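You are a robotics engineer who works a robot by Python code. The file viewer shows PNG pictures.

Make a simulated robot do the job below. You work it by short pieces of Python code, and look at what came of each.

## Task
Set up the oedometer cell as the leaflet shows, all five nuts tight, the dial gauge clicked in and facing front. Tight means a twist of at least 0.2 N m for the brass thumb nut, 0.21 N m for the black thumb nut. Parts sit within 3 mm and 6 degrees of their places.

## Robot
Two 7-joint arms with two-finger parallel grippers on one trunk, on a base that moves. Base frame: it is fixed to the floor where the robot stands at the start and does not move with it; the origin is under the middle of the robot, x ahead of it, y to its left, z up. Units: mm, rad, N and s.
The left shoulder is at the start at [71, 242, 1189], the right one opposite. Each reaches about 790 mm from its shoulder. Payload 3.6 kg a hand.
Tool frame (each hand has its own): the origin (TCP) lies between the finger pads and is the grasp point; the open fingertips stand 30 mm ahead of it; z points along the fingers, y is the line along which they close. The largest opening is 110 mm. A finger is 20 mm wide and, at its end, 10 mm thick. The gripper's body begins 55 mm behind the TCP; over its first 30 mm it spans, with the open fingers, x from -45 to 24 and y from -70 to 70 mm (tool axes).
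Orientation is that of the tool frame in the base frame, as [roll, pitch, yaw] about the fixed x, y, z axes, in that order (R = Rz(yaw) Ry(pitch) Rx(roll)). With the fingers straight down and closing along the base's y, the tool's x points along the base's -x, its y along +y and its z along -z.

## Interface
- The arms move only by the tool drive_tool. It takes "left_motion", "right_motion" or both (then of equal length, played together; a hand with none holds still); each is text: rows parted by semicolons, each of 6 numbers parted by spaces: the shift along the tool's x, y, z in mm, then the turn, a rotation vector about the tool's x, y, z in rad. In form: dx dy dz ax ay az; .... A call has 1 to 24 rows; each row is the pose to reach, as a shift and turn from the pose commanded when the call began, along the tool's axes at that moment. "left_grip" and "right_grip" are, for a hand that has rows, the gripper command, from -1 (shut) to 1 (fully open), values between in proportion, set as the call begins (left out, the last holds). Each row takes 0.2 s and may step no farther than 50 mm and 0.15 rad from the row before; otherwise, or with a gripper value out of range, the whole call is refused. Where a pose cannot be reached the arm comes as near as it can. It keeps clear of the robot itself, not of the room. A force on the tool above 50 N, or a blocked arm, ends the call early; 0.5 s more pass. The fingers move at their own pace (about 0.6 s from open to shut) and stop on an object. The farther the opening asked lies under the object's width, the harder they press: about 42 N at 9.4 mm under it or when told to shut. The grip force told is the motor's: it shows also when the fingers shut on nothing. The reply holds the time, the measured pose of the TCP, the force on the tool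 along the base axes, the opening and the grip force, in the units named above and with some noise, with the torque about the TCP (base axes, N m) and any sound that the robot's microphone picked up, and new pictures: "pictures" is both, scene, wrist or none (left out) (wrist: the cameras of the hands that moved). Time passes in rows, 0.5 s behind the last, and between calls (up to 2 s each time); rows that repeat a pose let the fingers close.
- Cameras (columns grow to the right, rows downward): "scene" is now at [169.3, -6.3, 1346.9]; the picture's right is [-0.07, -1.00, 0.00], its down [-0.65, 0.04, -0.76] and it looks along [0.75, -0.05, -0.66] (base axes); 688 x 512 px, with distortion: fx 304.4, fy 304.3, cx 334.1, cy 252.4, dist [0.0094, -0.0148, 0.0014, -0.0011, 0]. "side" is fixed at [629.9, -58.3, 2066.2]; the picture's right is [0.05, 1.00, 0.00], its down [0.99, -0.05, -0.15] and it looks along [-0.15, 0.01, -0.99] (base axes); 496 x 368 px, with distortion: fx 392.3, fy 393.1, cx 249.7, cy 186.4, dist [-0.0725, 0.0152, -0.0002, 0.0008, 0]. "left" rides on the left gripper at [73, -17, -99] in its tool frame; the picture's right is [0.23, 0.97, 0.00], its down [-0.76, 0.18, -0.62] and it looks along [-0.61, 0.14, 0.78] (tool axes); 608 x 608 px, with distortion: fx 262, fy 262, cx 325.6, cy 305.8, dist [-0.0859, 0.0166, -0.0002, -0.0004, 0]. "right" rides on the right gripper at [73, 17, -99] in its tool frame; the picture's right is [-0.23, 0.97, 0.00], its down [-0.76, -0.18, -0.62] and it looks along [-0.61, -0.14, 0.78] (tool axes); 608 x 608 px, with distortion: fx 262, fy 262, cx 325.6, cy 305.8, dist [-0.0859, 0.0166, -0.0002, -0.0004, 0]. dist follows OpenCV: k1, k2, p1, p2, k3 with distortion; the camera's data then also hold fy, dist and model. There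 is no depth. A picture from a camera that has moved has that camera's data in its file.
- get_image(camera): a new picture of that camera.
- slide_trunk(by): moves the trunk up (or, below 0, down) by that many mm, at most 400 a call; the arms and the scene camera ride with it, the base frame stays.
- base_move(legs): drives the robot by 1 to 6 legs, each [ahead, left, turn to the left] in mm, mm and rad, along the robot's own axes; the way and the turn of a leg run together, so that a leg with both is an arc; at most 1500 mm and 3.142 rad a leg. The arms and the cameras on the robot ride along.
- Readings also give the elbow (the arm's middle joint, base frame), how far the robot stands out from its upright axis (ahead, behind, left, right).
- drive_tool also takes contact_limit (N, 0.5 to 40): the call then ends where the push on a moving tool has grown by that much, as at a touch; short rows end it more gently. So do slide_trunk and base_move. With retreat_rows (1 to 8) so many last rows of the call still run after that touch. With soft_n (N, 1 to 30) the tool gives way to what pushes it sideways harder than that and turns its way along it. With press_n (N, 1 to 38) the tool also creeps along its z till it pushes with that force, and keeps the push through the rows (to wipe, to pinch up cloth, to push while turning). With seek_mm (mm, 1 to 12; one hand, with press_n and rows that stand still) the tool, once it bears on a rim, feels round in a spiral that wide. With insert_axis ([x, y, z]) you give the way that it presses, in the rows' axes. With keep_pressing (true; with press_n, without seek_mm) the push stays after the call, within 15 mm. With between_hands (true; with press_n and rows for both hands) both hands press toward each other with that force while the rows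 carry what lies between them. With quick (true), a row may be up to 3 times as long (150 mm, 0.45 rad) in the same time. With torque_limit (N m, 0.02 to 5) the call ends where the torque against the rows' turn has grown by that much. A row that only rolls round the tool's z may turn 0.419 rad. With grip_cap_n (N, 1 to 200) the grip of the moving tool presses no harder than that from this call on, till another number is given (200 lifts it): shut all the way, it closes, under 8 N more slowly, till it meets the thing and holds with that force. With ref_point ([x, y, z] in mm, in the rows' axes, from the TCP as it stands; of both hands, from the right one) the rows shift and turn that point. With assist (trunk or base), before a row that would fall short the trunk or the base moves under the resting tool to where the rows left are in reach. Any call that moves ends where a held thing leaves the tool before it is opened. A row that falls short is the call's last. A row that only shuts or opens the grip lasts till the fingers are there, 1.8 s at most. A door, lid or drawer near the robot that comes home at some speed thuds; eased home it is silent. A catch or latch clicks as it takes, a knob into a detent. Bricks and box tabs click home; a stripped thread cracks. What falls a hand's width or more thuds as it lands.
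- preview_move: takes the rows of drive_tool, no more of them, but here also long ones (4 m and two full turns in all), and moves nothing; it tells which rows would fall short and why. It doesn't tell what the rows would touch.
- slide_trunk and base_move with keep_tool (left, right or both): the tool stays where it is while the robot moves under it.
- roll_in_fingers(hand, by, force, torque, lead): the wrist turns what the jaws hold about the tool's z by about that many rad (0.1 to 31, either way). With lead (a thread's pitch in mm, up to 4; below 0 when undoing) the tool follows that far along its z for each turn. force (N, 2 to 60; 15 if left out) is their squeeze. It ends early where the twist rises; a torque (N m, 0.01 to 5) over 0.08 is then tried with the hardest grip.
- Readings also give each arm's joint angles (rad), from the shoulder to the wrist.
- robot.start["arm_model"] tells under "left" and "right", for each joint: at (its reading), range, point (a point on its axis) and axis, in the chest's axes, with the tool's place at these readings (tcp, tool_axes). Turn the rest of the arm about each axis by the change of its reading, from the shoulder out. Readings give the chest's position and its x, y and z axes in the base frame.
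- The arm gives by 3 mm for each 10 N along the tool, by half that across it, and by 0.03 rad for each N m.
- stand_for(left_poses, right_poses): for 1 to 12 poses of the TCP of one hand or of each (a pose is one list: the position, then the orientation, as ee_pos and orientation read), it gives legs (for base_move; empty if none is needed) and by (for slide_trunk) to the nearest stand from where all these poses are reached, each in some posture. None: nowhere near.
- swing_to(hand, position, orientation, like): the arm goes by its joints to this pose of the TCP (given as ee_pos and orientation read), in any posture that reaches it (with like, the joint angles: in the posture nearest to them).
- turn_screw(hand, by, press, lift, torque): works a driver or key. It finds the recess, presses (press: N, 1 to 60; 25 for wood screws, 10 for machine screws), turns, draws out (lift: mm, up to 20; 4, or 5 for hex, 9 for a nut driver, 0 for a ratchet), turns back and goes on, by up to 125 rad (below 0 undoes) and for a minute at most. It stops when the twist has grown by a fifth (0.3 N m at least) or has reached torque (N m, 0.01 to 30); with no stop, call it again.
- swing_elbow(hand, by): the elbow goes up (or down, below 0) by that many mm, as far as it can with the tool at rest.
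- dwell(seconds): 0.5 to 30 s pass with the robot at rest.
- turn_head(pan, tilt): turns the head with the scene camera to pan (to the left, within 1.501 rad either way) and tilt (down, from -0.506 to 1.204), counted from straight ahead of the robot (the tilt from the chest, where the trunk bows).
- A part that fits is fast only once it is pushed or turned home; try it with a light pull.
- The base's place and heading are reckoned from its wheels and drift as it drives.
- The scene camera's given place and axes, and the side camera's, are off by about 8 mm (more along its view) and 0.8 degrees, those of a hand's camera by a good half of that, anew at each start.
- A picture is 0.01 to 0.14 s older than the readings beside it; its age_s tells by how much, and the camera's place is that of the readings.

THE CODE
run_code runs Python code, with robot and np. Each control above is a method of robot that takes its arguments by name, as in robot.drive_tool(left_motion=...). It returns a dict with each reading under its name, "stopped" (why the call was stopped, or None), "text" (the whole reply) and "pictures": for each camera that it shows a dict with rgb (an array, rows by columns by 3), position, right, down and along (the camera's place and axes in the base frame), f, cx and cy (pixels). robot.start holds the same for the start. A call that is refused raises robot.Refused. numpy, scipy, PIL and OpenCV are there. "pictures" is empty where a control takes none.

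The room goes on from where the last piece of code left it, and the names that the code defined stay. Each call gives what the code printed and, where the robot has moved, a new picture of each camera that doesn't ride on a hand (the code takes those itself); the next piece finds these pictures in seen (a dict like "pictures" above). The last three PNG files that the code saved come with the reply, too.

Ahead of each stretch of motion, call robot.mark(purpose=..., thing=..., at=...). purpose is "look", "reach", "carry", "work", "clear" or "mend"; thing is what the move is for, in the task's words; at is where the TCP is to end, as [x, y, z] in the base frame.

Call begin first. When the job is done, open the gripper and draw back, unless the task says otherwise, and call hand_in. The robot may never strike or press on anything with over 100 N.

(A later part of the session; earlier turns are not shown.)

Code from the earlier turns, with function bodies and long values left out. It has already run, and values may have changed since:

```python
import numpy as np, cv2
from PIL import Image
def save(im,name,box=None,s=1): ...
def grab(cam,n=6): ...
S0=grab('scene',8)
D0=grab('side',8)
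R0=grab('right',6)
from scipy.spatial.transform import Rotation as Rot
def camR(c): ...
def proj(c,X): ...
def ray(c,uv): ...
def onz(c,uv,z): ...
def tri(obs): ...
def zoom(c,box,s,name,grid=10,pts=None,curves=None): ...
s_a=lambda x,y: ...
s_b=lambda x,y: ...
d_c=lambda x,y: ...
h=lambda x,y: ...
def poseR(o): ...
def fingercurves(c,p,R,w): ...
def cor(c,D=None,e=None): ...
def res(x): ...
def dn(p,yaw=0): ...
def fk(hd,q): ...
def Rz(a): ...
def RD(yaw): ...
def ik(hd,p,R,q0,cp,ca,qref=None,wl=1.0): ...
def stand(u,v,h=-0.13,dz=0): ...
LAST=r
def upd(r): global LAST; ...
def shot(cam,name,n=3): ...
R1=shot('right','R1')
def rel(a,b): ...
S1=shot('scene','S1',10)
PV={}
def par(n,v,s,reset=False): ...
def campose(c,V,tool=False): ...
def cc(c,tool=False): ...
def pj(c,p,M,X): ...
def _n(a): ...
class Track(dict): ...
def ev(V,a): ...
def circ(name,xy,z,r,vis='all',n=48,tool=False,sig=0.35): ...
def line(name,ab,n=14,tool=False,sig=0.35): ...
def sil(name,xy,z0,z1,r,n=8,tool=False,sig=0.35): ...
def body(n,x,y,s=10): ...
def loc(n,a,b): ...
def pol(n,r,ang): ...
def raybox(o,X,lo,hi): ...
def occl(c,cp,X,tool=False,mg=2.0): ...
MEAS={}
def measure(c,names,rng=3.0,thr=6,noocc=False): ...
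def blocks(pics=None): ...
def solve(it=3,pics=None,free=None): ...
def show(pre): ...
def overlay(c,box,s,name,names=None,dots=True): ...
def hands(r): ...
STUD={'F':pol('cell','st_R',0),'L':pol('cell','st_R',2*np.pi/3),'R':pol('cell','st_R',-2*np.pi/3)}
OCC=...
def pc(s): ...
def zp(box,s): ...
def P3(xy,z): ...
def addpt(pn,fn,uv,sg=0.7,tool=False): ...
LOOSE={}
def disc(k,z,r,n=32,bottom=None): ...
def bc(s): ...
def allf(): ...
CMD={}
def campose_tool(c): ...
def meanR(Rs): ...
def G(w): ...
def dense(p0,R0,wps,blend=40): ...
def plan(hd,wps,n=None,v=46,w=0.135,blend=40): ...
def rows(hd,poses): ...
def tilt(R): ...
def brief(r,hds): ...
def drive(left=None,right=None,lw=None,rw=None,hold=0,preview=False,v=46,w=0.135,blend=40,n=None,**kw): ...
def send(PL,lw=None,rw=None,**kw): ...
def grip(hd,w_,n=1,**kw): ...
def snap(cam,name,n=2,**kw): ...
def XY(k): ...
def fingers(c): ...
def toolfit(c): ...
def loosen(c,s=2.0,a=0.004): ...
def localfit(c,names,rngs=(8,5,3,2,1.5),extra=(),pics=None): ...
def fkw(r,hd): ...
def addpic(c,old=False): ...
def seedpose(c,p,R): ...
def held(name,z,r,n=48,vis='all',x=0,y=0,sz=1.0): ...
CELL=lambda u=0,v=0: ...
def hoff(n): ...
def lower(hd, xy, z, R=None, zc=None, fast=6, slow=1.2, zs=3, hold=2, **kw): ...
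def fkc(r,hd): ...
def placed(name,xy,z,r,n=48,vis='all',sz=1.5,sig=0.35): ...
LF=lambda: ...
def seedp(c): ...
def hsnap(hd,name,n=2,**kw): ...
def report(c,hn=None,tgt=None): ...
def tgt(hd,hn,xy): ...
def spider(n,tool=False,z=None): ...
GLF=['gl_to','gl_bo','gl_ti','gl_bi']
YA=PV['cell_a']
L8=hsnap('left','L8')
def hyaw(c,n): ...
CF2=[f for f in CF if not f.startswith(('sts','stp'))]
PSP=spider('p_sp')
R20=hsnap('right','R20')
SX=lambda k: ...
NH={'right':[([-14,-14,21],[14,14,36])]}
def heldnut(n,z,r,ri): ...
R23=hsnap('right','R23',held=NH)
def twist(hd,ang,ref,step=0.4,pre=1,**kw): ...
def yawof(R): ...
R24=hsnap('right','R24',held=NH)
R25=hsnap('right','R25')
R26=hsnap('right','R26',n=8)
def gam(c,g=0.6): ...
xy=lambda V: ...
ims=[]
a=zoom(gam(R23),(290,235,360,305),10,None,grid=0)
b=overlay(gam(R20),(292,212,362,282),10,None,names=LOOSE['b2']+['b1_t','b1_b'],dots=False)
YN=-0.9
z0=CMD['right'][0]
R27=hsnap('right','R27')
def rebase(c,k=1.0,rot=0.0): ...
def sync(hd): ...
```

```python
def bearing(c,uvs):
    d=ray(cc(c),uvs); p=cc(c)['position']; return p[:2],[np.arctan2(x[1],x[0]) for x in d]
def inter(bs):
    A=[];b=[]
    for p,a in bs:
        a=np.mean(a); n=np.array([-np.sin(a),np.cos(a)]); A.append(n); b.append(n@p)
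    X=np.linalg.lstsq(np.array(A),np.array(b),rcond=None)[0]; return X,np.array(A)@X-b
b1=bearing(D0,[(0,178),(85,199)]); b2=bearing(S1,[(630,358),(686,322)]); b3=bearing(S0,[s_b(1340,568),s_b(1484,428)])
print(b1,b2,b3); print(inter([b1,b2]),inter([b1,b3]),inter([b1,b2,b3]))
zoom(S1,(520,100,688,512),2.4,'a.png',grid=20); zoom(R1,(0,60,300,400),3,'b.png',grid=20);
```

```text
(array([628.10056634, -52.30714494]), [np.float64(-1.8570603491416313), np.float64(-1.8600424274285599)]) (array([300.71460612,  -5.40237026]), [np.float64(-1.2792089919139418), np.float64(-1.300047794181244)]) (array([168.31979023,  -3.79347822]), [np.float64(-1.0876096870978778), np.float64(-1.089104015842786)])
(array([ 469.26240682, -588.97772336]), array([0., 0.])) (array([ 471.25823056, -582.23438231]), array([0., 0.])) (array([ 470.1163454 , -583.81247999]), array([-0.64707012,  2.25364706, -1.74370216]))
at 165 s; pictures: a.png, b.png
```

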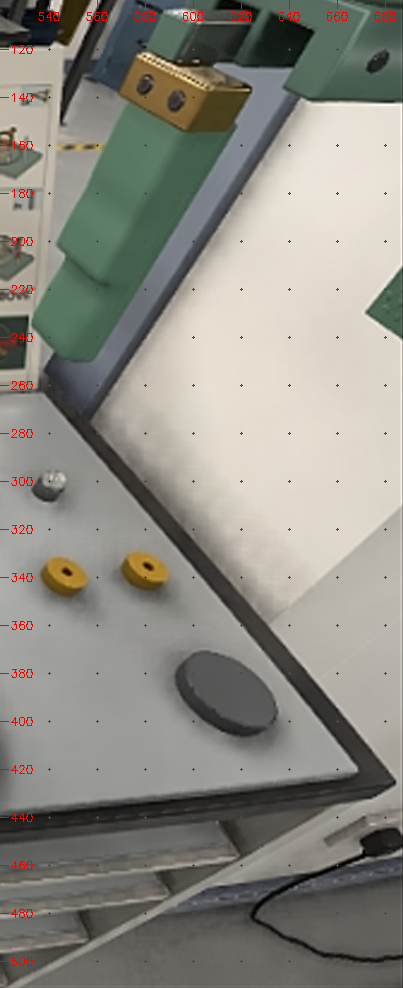

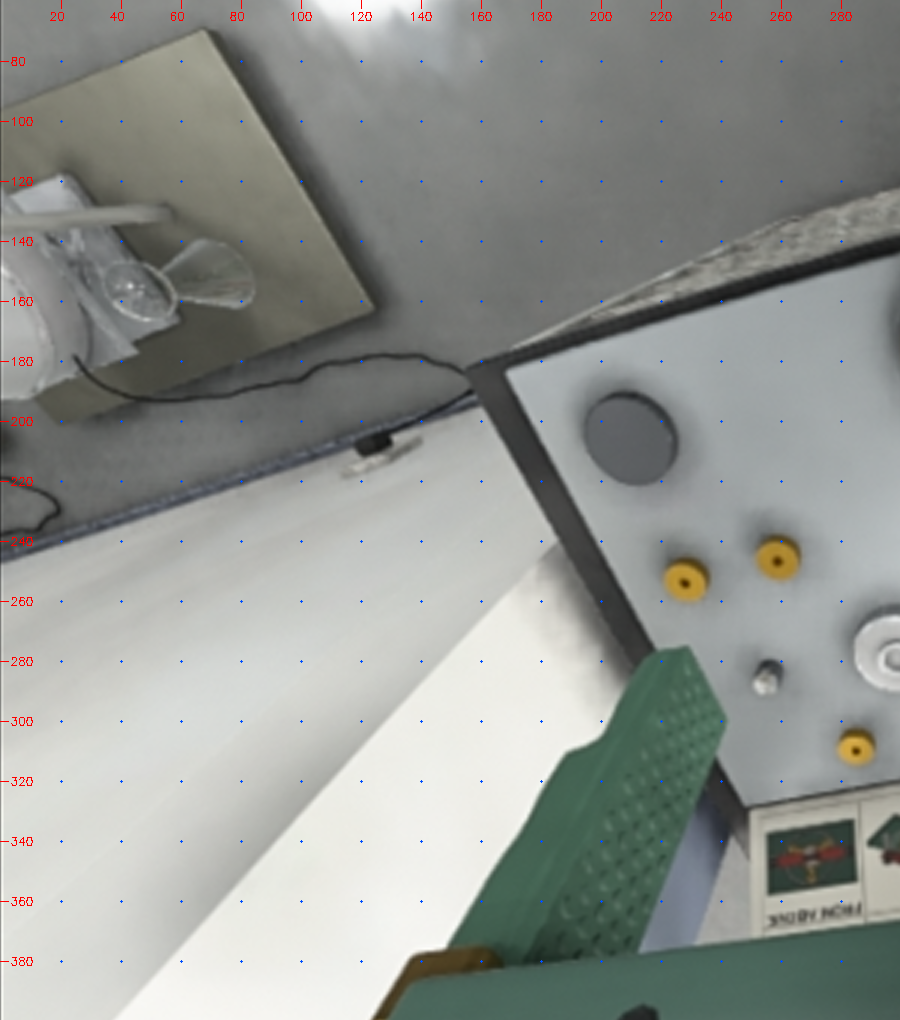

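```python
rebase(R27,0.75,rot=1.0)
drive(right=[([*XY('b2'),932],YN)],v=20)
grip('right',19.5)
LOOSE.pop('b2')
R28=hsnap('right','R28',held=NH); print(localfit(R28,LF(),rngs=(5,3,2,1.5))); report(R28); hz=toolfit(R28)[0][2]-PV['b_z']; print(hz)
rebase(R28,0.7)
robot.mark(purpose='carry',thing='brass thumb nut',at=[*SX('L'),993.5])
z0=CMD['right'][0]
aim=SX('L')+[0.5,-4]
drive(right=[([*z0[:2],1085],YN),([*aim,1085],YA),([*aim,1009],YA)],blend=55)
R29=hsnap('right','R29',held=NH)
HN=heldnut('h_n2',hz,'b_r','b_ri'); par('h_n2_z',hz,0.05,True)
print(localfit(R29,CF2+PSP+HN,rngs=(6,4,3,2,1.5),extra=['h_n2'])); report(R29,'h_n2',SX('L'))
overlay(R29,(100,100,500,400),3.7,'a.png');
```

```text
right: t=165.7 p=[507.1, -474.4, 934.4] cmd=[ 506.4 -474.5  932. ] rpy=[-0.0056 -0.005  -0.8996] F=[-0.5, -0.4, -0.3] T=[-0.01, 0.02, 0.0] w=36.1 gf=0.1 q=[1.998, 1.295, -2.159, 1.778, -1.995, 1.491, -2.351]
  >> None ["right joints allow a turn about the tool's z of: [5.411, -0.698]"]
right: t=166.2 p=[507.3, -474.6, 934.4] cmd=[ 506.4 -474.5  932. ] rpy=[ 0.0036 -0.003  -0.9006] F=[1.7, -0.3, 1.4] T=[-0.03, -0.03, 0.0] w=23.9 gf=20.7 q=[1.997, 1.299, -2.157, 1.775, -1.986, 1.487, -2.358]
  >> None ['left_mean force: [0.41, -0.3, -0.04]', 'right_mean force: [0.36, 0.02, 0.83]', "right joints allow a turn about the tool's z of: [5.411, -0.698]"]
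(np.float64(0.654), 86)
tool [ 507.16 -475.59  932.85] [ 0.0028 -0.0016 -0.9   ] vs cmd [ 0.73 -1.06  0.85] vs seed [-0.06 -1.49 -1.48]
21.83093797736649
right: t=170.2 p=[535.6, 67.9, 1009.6] cmd=[ 537.7   65.1 1009. ] rpy=[-0.0036 -0.004  -0.1296] F=[0.1, -0.2, -1.4] T=[-0.03, -0.01, -0.04] w=23.9 gf=20.8 q=[1.929, -0.094, -1.775, 1.562, -1.834, 1.621, -2.025]
  >> None ["right joints allow a turn about the tool's z of: [5.411, -0.873]"]
(np.float64(0.55), 281)
tool [ 535.04   68.83 1009.92] [-0.0041 -0.0038 -0.1295] vs cmd [-2.62  3.7   0.92] vs seed [-0.62  1.1  -0.28]
h_n2 [ 1.1  -0.4  21.81] world [533.97  68.48 988.11] ('off', array([-3.19, -0.65]))
at 170 s; pictures: scene, side, a.png
```

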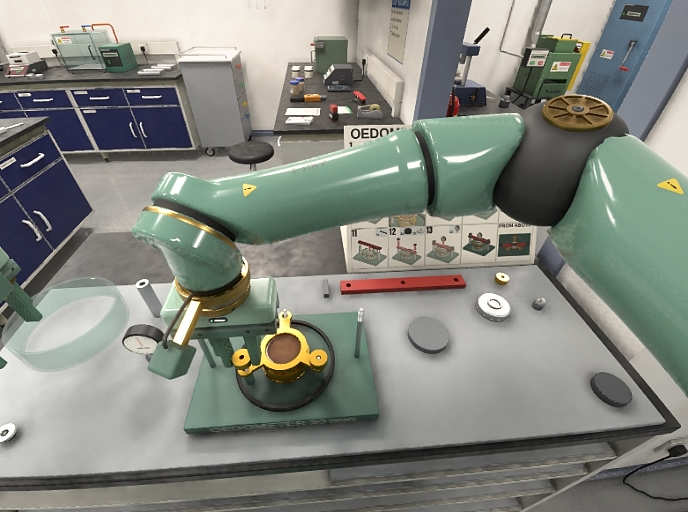

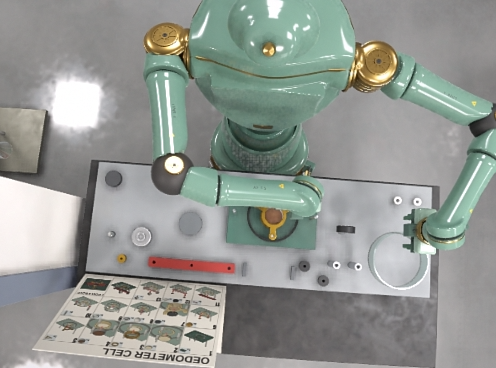

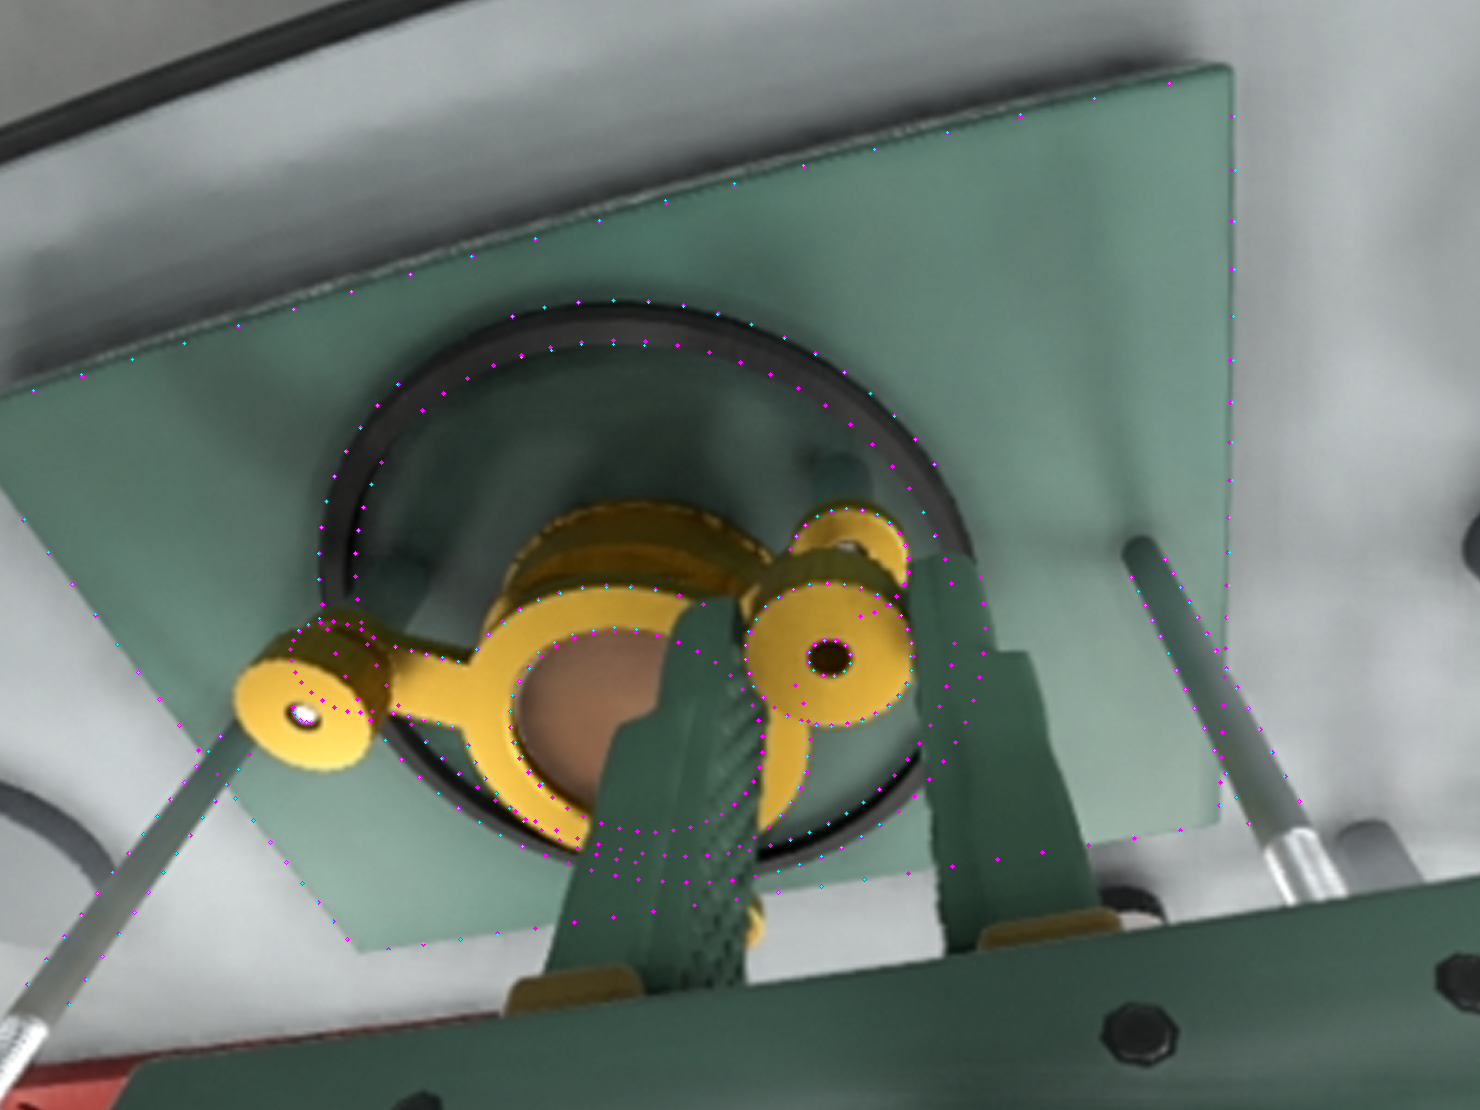

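```python
def center(hd,hn,xy,z,c,feats,name,k=0.8,heldbox=None,yaw=None,extra=None):
    rebase(c,1.0); p0,R0=CMD[hd]; R1=R0 if yaw is None else RD(yaw)
    t=np.array(xy)-(R1@hoff(hn))[:2]; d=t-p0[:2]; L=np.linalg.norm(d)
    cmd=p0[:2]+d*k
    drive(**{hd:[([*cmd,z],R1)]},n=2)
    c2=hsnap(hd,name,held=heldbox)
    print(localfit(c2,feats,rngs=(5,3,2,1.5),extra=extra or [hn])); report(c2,hn,np.array(xy))
    p,R=toolfit(c2); return c2,(p+R@hoff(hn))[:2]-xy
def setnut(hd,hn,xy,c,ztop_touch,name,feats,heldbox,k=0.7):
    rebase(c,1.0); p0,R0=CMD[hd]; d=tgt(hd,hn,xy)-p0[:2]; q=p0[:2]+k*d
    zend=ztop_touch+hoff(hn)[2]-2.5
    zs=list(np.arange(p0[2]-1.4,p0[2]-6,-1.4)); zs+=list(np.linspace(zs[-1],zend,int(np.ceil((zs[-1]-zend)/2.2))+1)[1:])
    r=send({hd:[(np.r_[q,z],R0) for z in zs+[zend]]},contact_limit=5)
    c2=hsnap(hd,name,held=heldbox); print(localfit(c2,feats,rngs=(5,3,2,1.5),extra=[hn+'_x',hn+'_y'])); report(c2,hn,np.array(xy)); return c2
R30,off=center('right','h_n2',SX('L'),1008,R29,CF2+PSP+HN,'R30',heldbox=NH)
if np.linalg.norm(off)<1.6:
    R31=setnut('right','h_n2',SX('L'),R30,972.7,'R31',CF2+PSP+HN,NH)
    overlay(R31,(250,200,400,320),9,'a.png',names=['sttL','stsL']);
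```

```text
right: t=171.0 p=[537.7, 67.3, 1008.9] cmd=[ 537.6   69.3 1008. ] rpy=[-0.0036 -0.004  -0.1296] F=[0.3, -0.3, 0.8] T=[-0.01, 0.03, 0.01] w=23.9 gf=20.5 q=[1.927, -0.094, -1.778, 1.553, -1.833, 1.62, -2.033]
  >> None ["right joints allow a turn about the tool's z of: [5.411, -0.873]"]
(np.float64(0.564), 285)
tool [ 537.75   68.01 1008.6 ] [-0.0043 -0.0046 -0.1299] vs cmd [ 0.11 -1.26  0.6 ] vs seed [-0.14  0.84 -0.58]
h_n2 [ 1.09 -0.39 21.81] world [536.71  67.66 986.78] ('off', array([-0.45, -1.47]))
right: t=173.5 p=[539.0, 67.5, 993.2] cmd=[538.1  69.  993.2] rpy=[-0.0046 -0.003  -0.1276] F=[-1.3, -0.2, 1.3] T=[0.04, 0.0, 0.03] w=23.9 gf=20.5 q=[1.899, -0.103, -1.798, 1.541, -1.847, 1.595, -2.025]
  >> stopped in row 10 (right hand): the force on the tool changed by as much as was asked; the commanded pose now lies on the row's line, as far along as the tool got ["right joints allow a turn about the tool's z of: [5.411, -0.873]", "stopped in row 10 (right hand): the force on the tool changed by as much as was asked; the commanded pose now lies on the row's line, as far along as the tool got"]
(np.float64(0.584), 269)
tool [538.89  69.33 994.18] [-0.004  -0.0045 -0.129 ] vs cmd [0.76 0.37 1.01] vs seed [-0.06  0.95  0.17]
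h_n2 [ 1.23 -0.41 21.81] world [537.71  68.99 972.37] ('off', array([ 0.54, -0.14]))
at 174 s; pictures: scene, side, a.png
```

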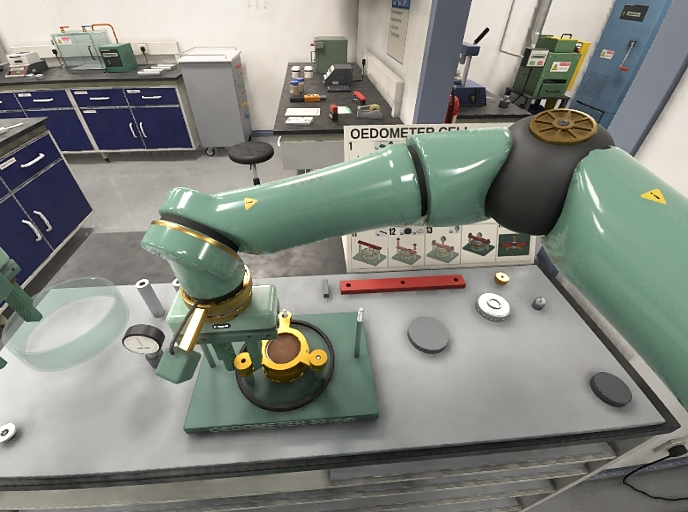

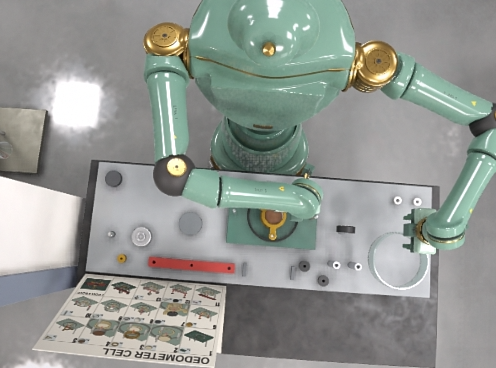

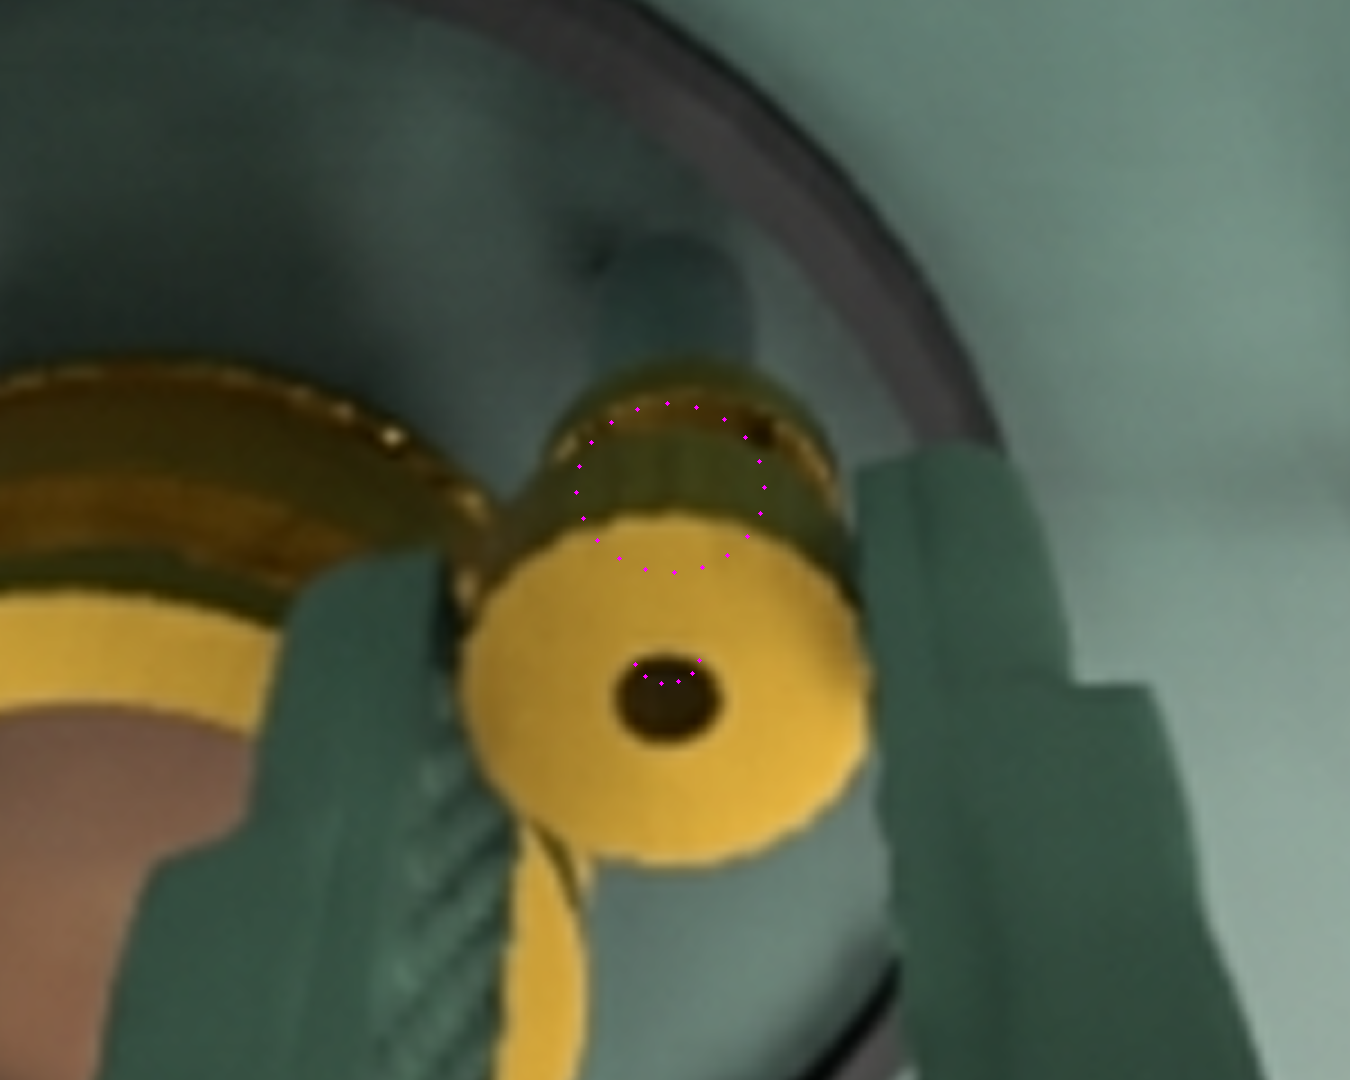

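```python
robot.mark(purpose='work',thing='brass thumb nut',at=[*SX('L'),990.5])
r=twist('right',4.0,[1.2,0,0],pre=2,press_n=4)
def roll(hd,**kw):
    r=upd(robot.roll_in_fingers(hand=hd,**kw)); sync(hd); brief(r,[hd]); print(r[hd+'_elbow']); return r
r=roll('right',by=31,force=15,lead=1.0,torque=0.3)
```

```text
right: t=176.5 p=[535.7, 70.3, 992.8] cmd=[535.7  70.6 993.7] rpy=[-0.0006  0.      2.1576] F=[-4.0, 2.9, 1.4] T=[0.1, 0.13, 0.01] w=23.9 gf=20.2 q=[1.635, -0.08, -1.531, 1.55, -2.295, 1.974, 1.827]
  >> None ["right joints allow a turn about the tool's z of: [1.396, -4.887]"]
right: t=243.9 p=[536.6, 68.2, 992.7] cmd=[536.5  67.5 992.3] rpy=[-0.0076  0.006   1.0866] F=[1.3, -0.4, 0.2] T=[0.0, -0.01, -0.02] w=37.6 gf=0.0 q=[1.798, -0.087, -1.702, 1.55, -2.016, 1.735, 3.009]
  >> None ['left_mean force: [0.32, 0.01, -0.08]', 'right_mean force: [0.02, 0.36, 0.3]', 'fingers rolled: 19.897', 'strokes: 7']
[483.1, -212.7, 1219.7]
at 244 s; pictures: scene, side
```

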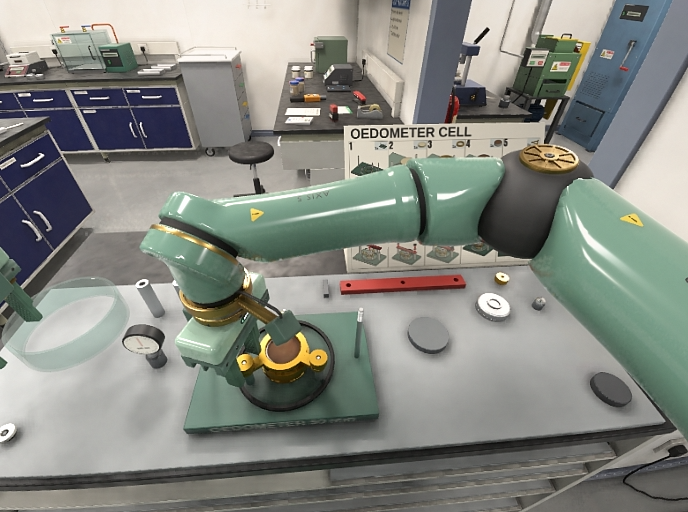

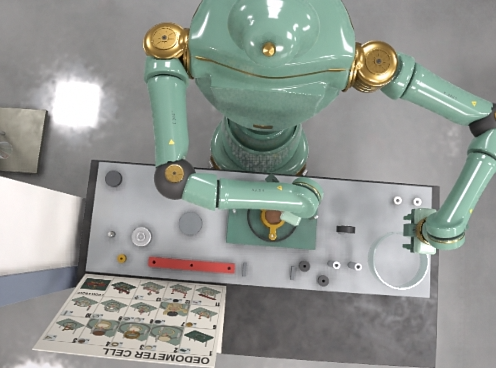

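```python
r=roll('right',by=31,force=15,lead=1.0,torque=0.3)
def checknut(hd,name,pn,xy,z,r_,feats):
    c=hsnap(hd,name,n=3); print(localfit(c,feats,rngs=(6,4,3,2,1.5))); report(c)
    placed(pn,xy,z,r_,n=32,sz=4); par(pn+'_x',xy[0],0.2,True); par(pn+'_y',xy[1],0.2,True)
    for rng in (6,4,3,2,1.5):
        measure(c,[pn],rng); solve(2,pics=[name],free=lambda k:k.startswith(pn+'_'))
    show(pn+'_'); return c
R32=checknut('right','R32','p_n2',SX('L'),969.5,'b_r',CF2+LF())
overlay(R32,(150,150,500,400),4.2,'a.png',names=PSP+['p_n2']);
```

```text
right: t=266.0 p=[536.5, 68.4, 992.8] cmd=[536.3  67.9 992.5] rpy=[0.0076 0.017  2.2206] F=[-0.1, -0.1, -0.3] T=[-0.01, -0.01, 0.0] w=36.6 gf=0.0 q=[1.894, -0.11, -1.798, 1.546, -1.862, 1.609, 1.915]
  >> the twist at the wrist rose to the torque asked for ['left_mean force: [0.04, -0.12, 0.15]', 'right_mean force: [-0.06, -0.02, 0.08]', 'fingers rolled: 2.094', 'strokes: 3', 'stopped: the twist at the wrist rose to the torque asked for']
[478.5, -206.4, 1244.3]
(np.float64(0.594), 257)
tool [537.8   67.82 991.4 ] [0.0071 0.012  2.2219] vs cmd [ 1.47 -0.08 -1.12] vs seed [ 1.22  0.11 -1.02]
p_n2_x=537.3280(0.083)  p_n2_y=68.8334(0.15)  p_n2_z=969.24(0.25)
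at 266 s; pictures: scene, side, a.png
```

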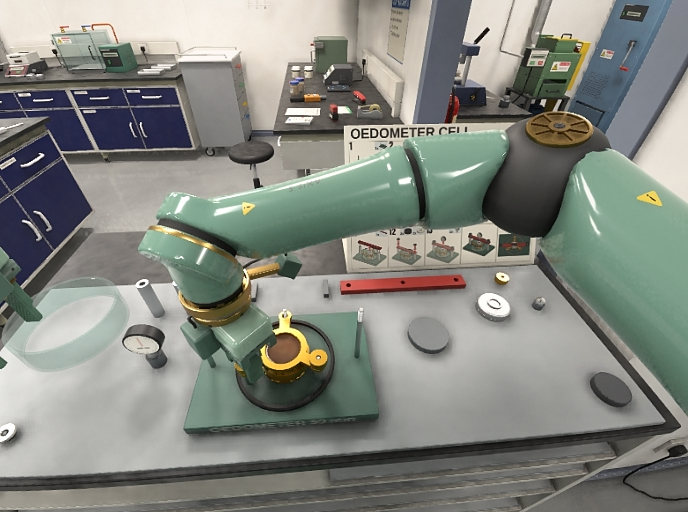

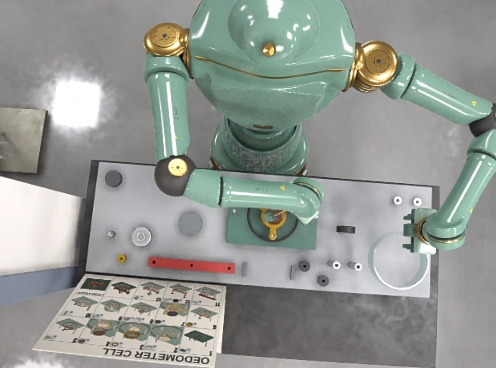

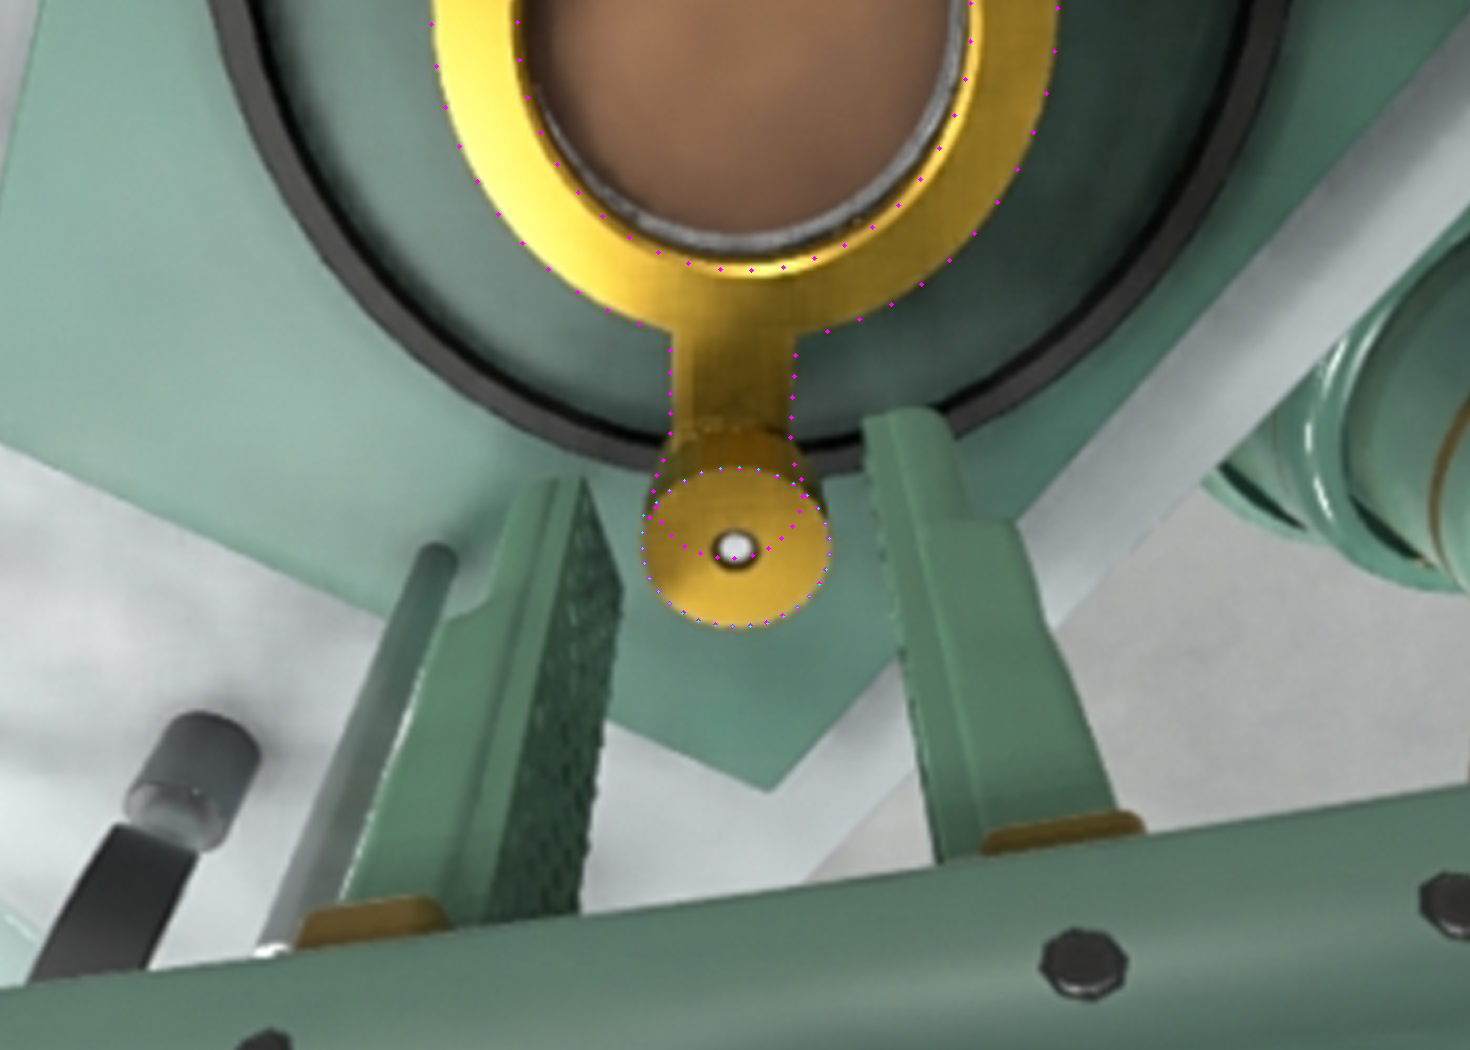

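```python
OCC.append((STUD['L'],953,970,12.5))
rebase(R32,0.7,rot=1.0)
YN=-2.2
robot.mark(purpose='reach',thing='brass thumb nut',at=[*XY('b3'),932])
z0=CMD['right'][0]
wr=[([*z0[:2],1080],None),([*XY('b3'),1080],YN-0.15),([*XY('b3')+[0,2.5],960],YN)]
drive(right=wr,blend=50,preview=True)
drive(right=wr,blend=50); print(LAST['right_elbow'])
R33=hsnap('right','R33')
print(localfit(R33,LF()+CF2,rngs=(6,4,3,2,1.5))); report(R33)
print(localfit(R33,LOOSE['b3'],rngs=(2,1.5),extra=['b3_'])); show('b3_')
overlay(R33,(0,0,608,400),2.5,'a.png');
```

```text
17 every row is in reach
right: t=269.9 p=[658.8, -431.9, 960.5] cmd=[ 662.1 -432.5  960. ] rpy=[-0.0056 -0.001  -2.1996] F=[-0.3, 0.3, -0.3] T=[-0.01, 0.02, -0.04] w=36.6 gf=0.0 q=[1.901, 0.768, -2.093, 1.171, -1.723, 1.518, -1.199]
  >> None ["right joints allow a turn about the tool's z of: [4.189, -1.745]"]
[385.3, -457.3, 1225.6]
(np.float64(0.9), 95)
tool [ 663.2  -432.69  959.84] [-0.0042  0.0026 -2.1948] vs cmd [ 1.07 -0.22 -0.16] vs seed [ 3.43 -0.29 -0.54]
(np.float64(0.755), 96)
b3_x=661.43(0.13)  b3_y=-434.15(0.14)
at 270 s; pictures: scene, side, a.png
```

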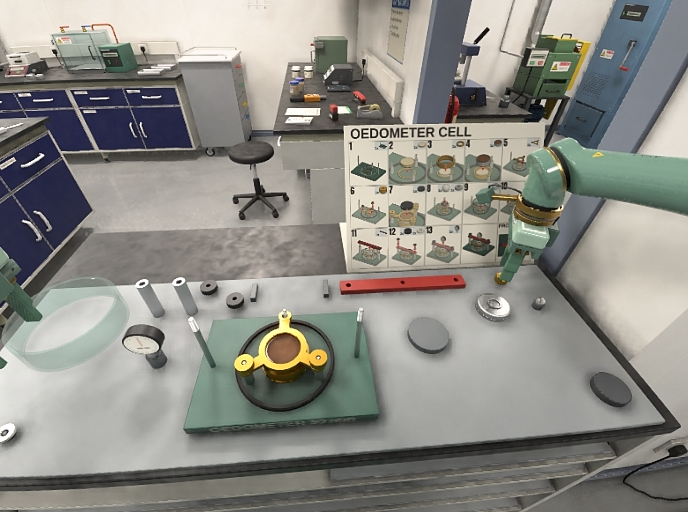

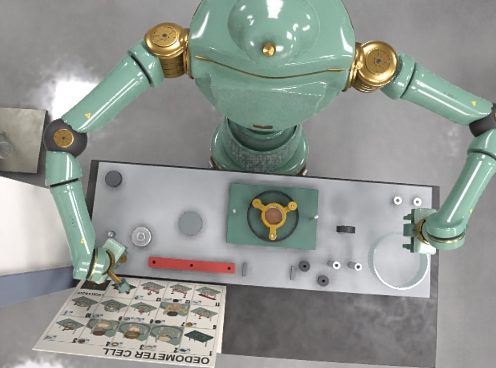

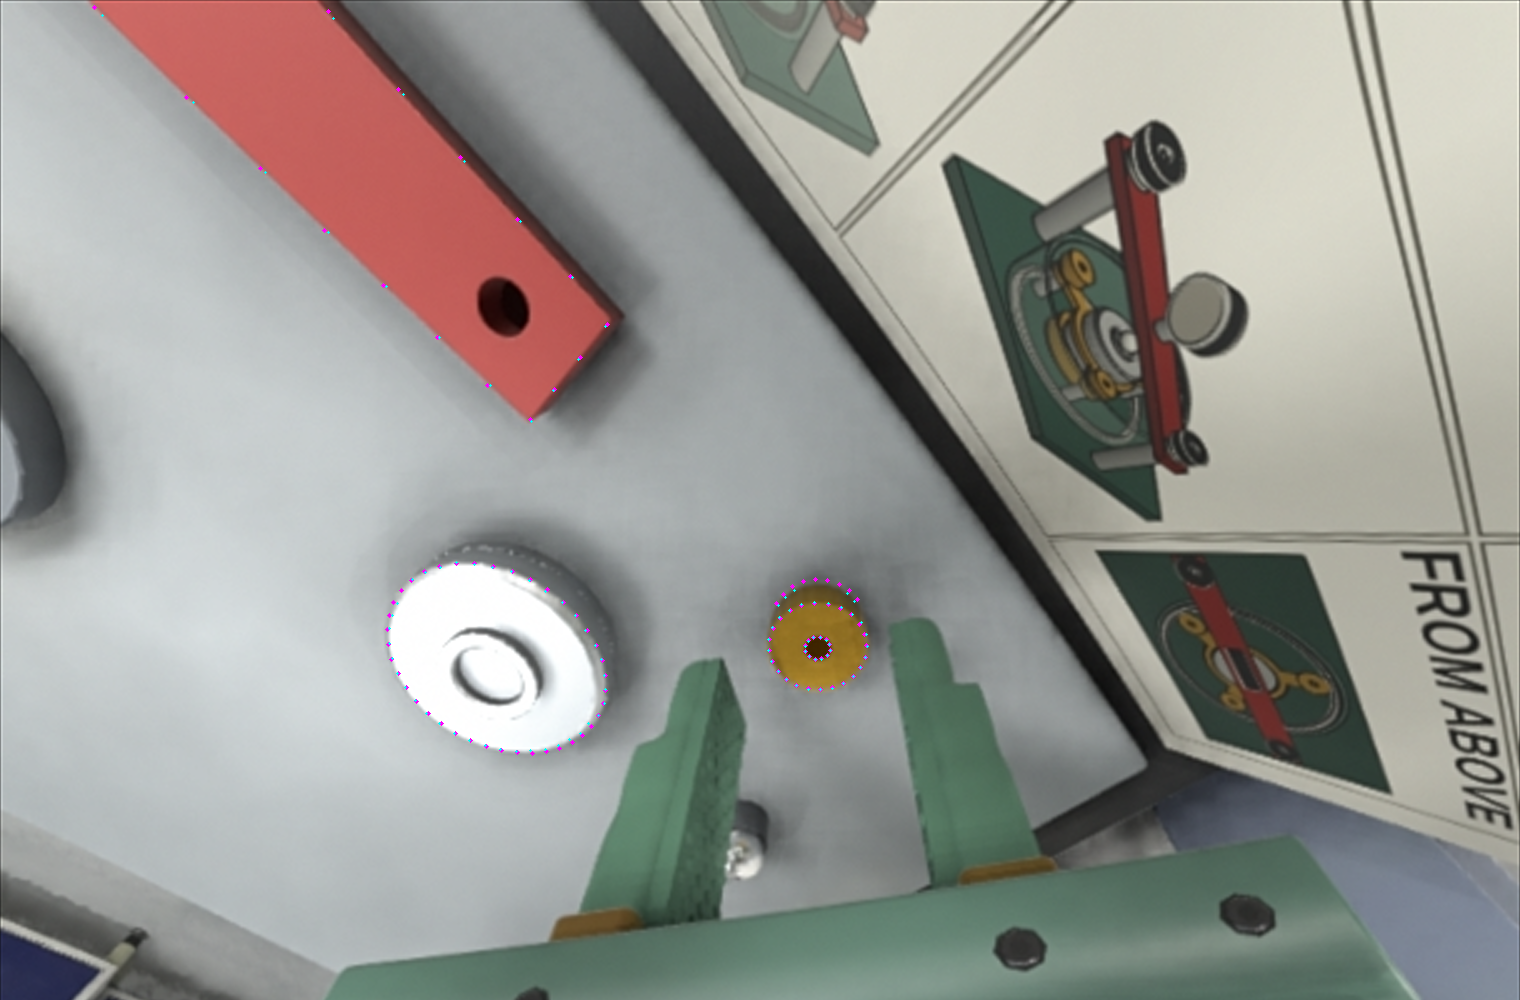

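```python
import time
t0=time.time()
L8['ff']=fingers(L8); print(localfit(L8,GLF+LF()+L8['ff'],rngs=(4,3,2,1.5)))
for k in ('b1','b2','b3'):
    for key in [q for q in MEAS if q[1]==k+'_b']: MEAS.pop(key)
    if k in LOOSE: LOOSE[k]=[f for f in LOOSE[k] if f!=k+'_b']
print(solve(3)); measure(R33,LF()+CF2,1.5); measure(L8,GLF+LF()+L8['ff'],1.5,thr=3); print(solve(2),time.time()-t0)
show('m_right m_left f_');show('cell pl_ st_ rod_ mat'); show('b3 b_ cap dark beam gl_ w1 w2 w_z k t1 t2 t_ p_sp_ p_clay_')
for c in (R24,R25,R26,R27,R29,R32,R33,L8): report(c)
zoom(R33,(360,30,520,220),6,'a.png',grid=0);
```

```text
(np.float64(0.564), 165)
(np.float64(0.545), 17286)
(np.float64(0.541), 17300) 8.044525146484375
m_left0=2.92(0.1)  m_left1=-3.93(0.2)  m_left2=5.42(0.32)  m_left3=-0.0025(0.00061)  m_left4=0.0130(0.00065)  m_left5=0.0017(0.00055)  m_right0=-0.00(0.08)  m_right1=-3.33(0.17)  m_right2=-0.89(0.23)  m_right3=-0.0062(0.00033)  m_right4=0.0041(0.00047)  m_right5=-0.0097(0.00051)  f_hx=9.59(0.11)  f_dy=0.28(0.11)  f_z=31.03(0.31)  f_hx2=9.69(0.11)
mat=896.62(0.29)  cell_x=559.46(0.14)  cell_y=15.35(0.15)  cell_a=-0.1292(0.00063)  pl_z=916.49(0.27)  pl_hx=86.86(0.084)  pl_hy=129.33(0.12)  st_R=58.12(0.057)  st_zs=946.64(0.26)  st_zt=968.02(0.27)  st_rs=6.44(0.017)  st_r=2.97(0.015)  rod_R=110.26(0.11)  rod_z=1029.74(0.65)  rod_r=3.91(0.0066)  st_rt=2.02(0.032)  st_rp=6.39(0.032)
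dark_x=422.43(0.33)  dark_y=-458.08(0.46)  w1_x=532.58(0.29)  w1_y=391.92(0.43)  w2_x=540.19(0.33)  w2_y=451.43(0.5)  t1_x=706.65(0.27)  t1_y=177.82(0.27)  t2_x=714.46(0.3)  t2_y=237.41(0.32)  k1_x=708.83(0.26)  k1_y=98.98(0.23)  k2_x=753.67(0.32)  k2_y=150.48(0.28)  b3_x=660.90(0.35)  b3_y=-433.82(0.44)  cap_x=600.06(0.29)  cap_y=-374.63(0.38)  gl_x=706.44(0.36)  gl_y=369.47(0.43)  beam_x=689.69(0.28)  beam_y=-229.58(0.3)  beam_a=-0.1301(0.0012)  beam_z=907.77(0.31)  beam_hx=14.01(0.056)  beam_hy=126.36(0.18)  dark_z=908.18(0.3)  w_z=908.23(0.34)  t_z=976.29(0.29)  k_z=912.44(0.31)  b_z=911.91(0.29)  cap_z=909.92(0.29)  cap_z2=913.92(1.2)  gl_z=946.04(0.36)  dark_r=24.56(0.038)  t_r=9.92(0.032)  t_ri=4.50(-1)  k_r=15.72(0.038)  b_r=12.30(0.019)  cap_r=28.55(0.042)  gl_r=81.37(0.15)  gl_t=4.00(-1)  gl_ri=76.74(0.14)  p_clay_x=560.88(0.19)  p_clay_y=14.97(0.16)  p_clay_z=947.88(0.33)  p_sp_x=560.17(0.14)  p_sp_y=16.44(0.16)  p_sp_z=952.28(0.26)  p_sp_a=-0.1293(0.00085)  b_ri=3.13(0.023)
tool [524.31 -31.3  992.16] [ 0.0029 -0.0007  2.1487] vs cmd [ 1.45  0.46 -0.4 ] vs seed [ 1.21  0.12 -0.32]
tool [523.14 -31.57 990.97] [-0.0075  0.0028  0.9016] vs cmd [ 0.34 -1.48 -0.65] vs seed [-0.1  -1.24 -0.34]
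tool [524.2  -29.31 990.24] [-0.0035 -0.007  -1.011 ] vs cmd [ 0.8   1.06 -0.78] vs seed [ 0.79  0.95 -0.34]
tool [ 506.63 -476.44  961.5 ] [-0.0032 -0.006  -0.8993] vs cmd [-0.27 -3.25  3.5 ] vs seed [ 0.26 -0.91 -0.55]
tool [ 534.94   68.67 1009.87] [-0.0042 -0.0037 -0.1291] vs cmd [-2.72  3.54  0.87] vs seed [-0.71  0.94 -0.34]
tool [537.71  67.84 991.61] [0.0071 0.0142 2.2213] vs cmd [ 1.38 -0.06 -0.92] vs seed [ 1.12  0.13 -0.82]
tool [ 661.56 -432.18  959.69] [-0.0043  0.0001 -2.1999] vs cmd [-0.57  0.29 -0.31] vs seed [ 1.79  0.23 -0.69]
tool [ 627.68  380.97 1010.25] [ 0.0005 -0.0021 -1.7011] vs cmd [0.03 1.04 0.25] vs seed [ 0.77  0.95 -1.11]
at 270 s; pictures: a.png
```

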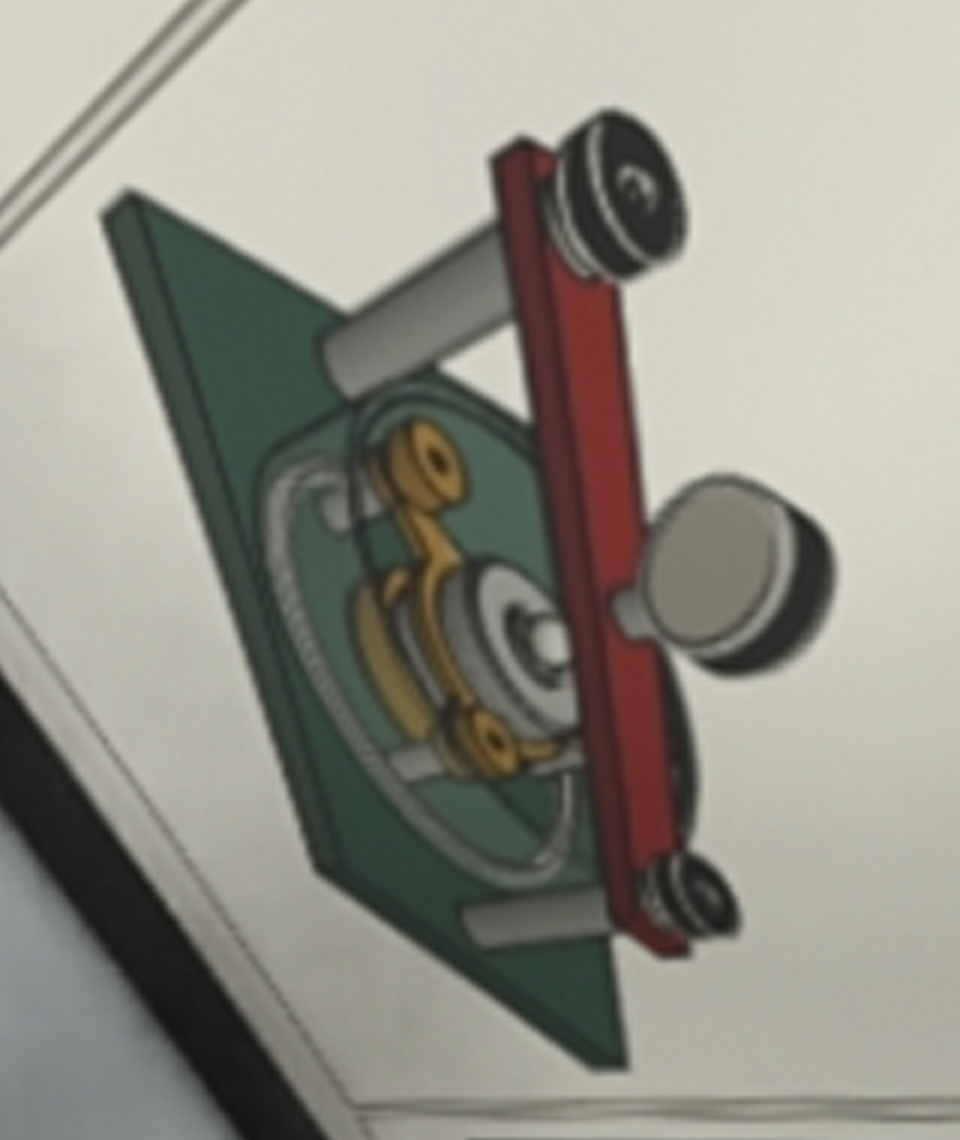

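```python
YA=PV['cell_a']
rebase(R33,0.8,rot=0.7)
drive(right=[([*XY('b3'),932.5],YN)],v=20)
grip('right',19.5)
LOOSE.pop('b3')
R34=hsnap('right','R34',held=NH); print(localfit(R34,LF(),rngs=(5,3,2,1.5))); report(R34); hz=toolfit(R34)[0][2]-PV['b_z']; print(hz)
rebase(R34,0.7)
robot.mark(purpose='carry',thing='brass thumb nut',at=[*SX('F'),993.5])
z0=CMD['right'][0]
aim=SX('F')+[2,-3.5]
drive(right=[([*z0[:2],1085],None),([*aim,1085],YA-0.2),([*aim,1011],YA)],blend=55)
R35=hsnap('right','R35',held=NH)
HN=heldnut('h_n3',hz,'b_r','b_ri'); par('h_n3_z',hz,0.05,True)
print(localfit(R35,CF2+PSP+HN+['p_n1','p_n2'],rngs=(6,4,3,2,1.5),extra=['h_n3'])); report(R35,'h_n3',SX('F'))
overlay(R35,(100,50,560,380),3.3,'a.png');
```

```text
right: t=270.9 p=[660.4, -433.2, 932.7] cmd=[ 660.9 -433.8  932.5] rpy=[ 0.0026  0.004  -2.2006] F=[-0.1, -0.3, 0.6] T=[0.0, -0.04, 0.02] w=36.6 gf=0.0 q=[1.836, 0.763, -2.079, 1.15, -1.721, 1.452, -1.178]
  >> None ["right joints allow a turn about the tool's z of: [4.189, -1.745]"]
right: t=271.5 p=[660.5, -433.2, 932.5] cmd=[ 660.9 -433.8  932.5] rpy=[ 0.0026  0.004  -2.2006] F=[0.5, -0.7, -0.2] T=[0.02, 0.0, 0.0] w=23.7 gf=18.9 q=[1.838, 0.764, -2.08, 1.155, -1.723, 1.452, -1.176]
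  >> None ['left_mean force: [-0.15, 0.14, 0.43]', 'right_mean force: [0.18, -0.08, 0.1]', "right joints allow a turn about the tool's z of: [4.189, -1.745]"]
(np.float64(0.868), 52)
tool [ 661.96 -433.57  932.37] [ 0.0053  0.0058 -2.2007] vs cmd [ 1.06  0.25 -0.13] vs seed [ 1.77 -0.19 -0.44]
20.461594575155573
right: t=275.4 p=[619.9, 5.2, 1008.9] cmd=[ 619.1    4.4 1011. ] rpy=[ 0.0006 -0.001  -0.1256] F=[0.1, 0.9, -0.1] T=[0.03, -0.06, 0.0] w=23.7 gf=19.3 q=[1.984, -0.012, -1.922, 1.354, -1.67, 1.546, -2.335]
  >> None ["right joints allow a turn about the tool's z of: [5.411, -0.524]"]
(np.float64(0.588), 416)
tool [ 619.48    6.68 1009.56] [-0.0005 -0.0015 -0.128 ] vs cmd [ 0.38  2.31 -1.44] vs seed [-0.73  1.07 -0.13]
h_n3 [-1.36 -0.28 20.45] world [620.82   6.21 989.11] ('off', array([ 3.72, -1.65]))
at 275 s; pictures: scene, side, a.png
```

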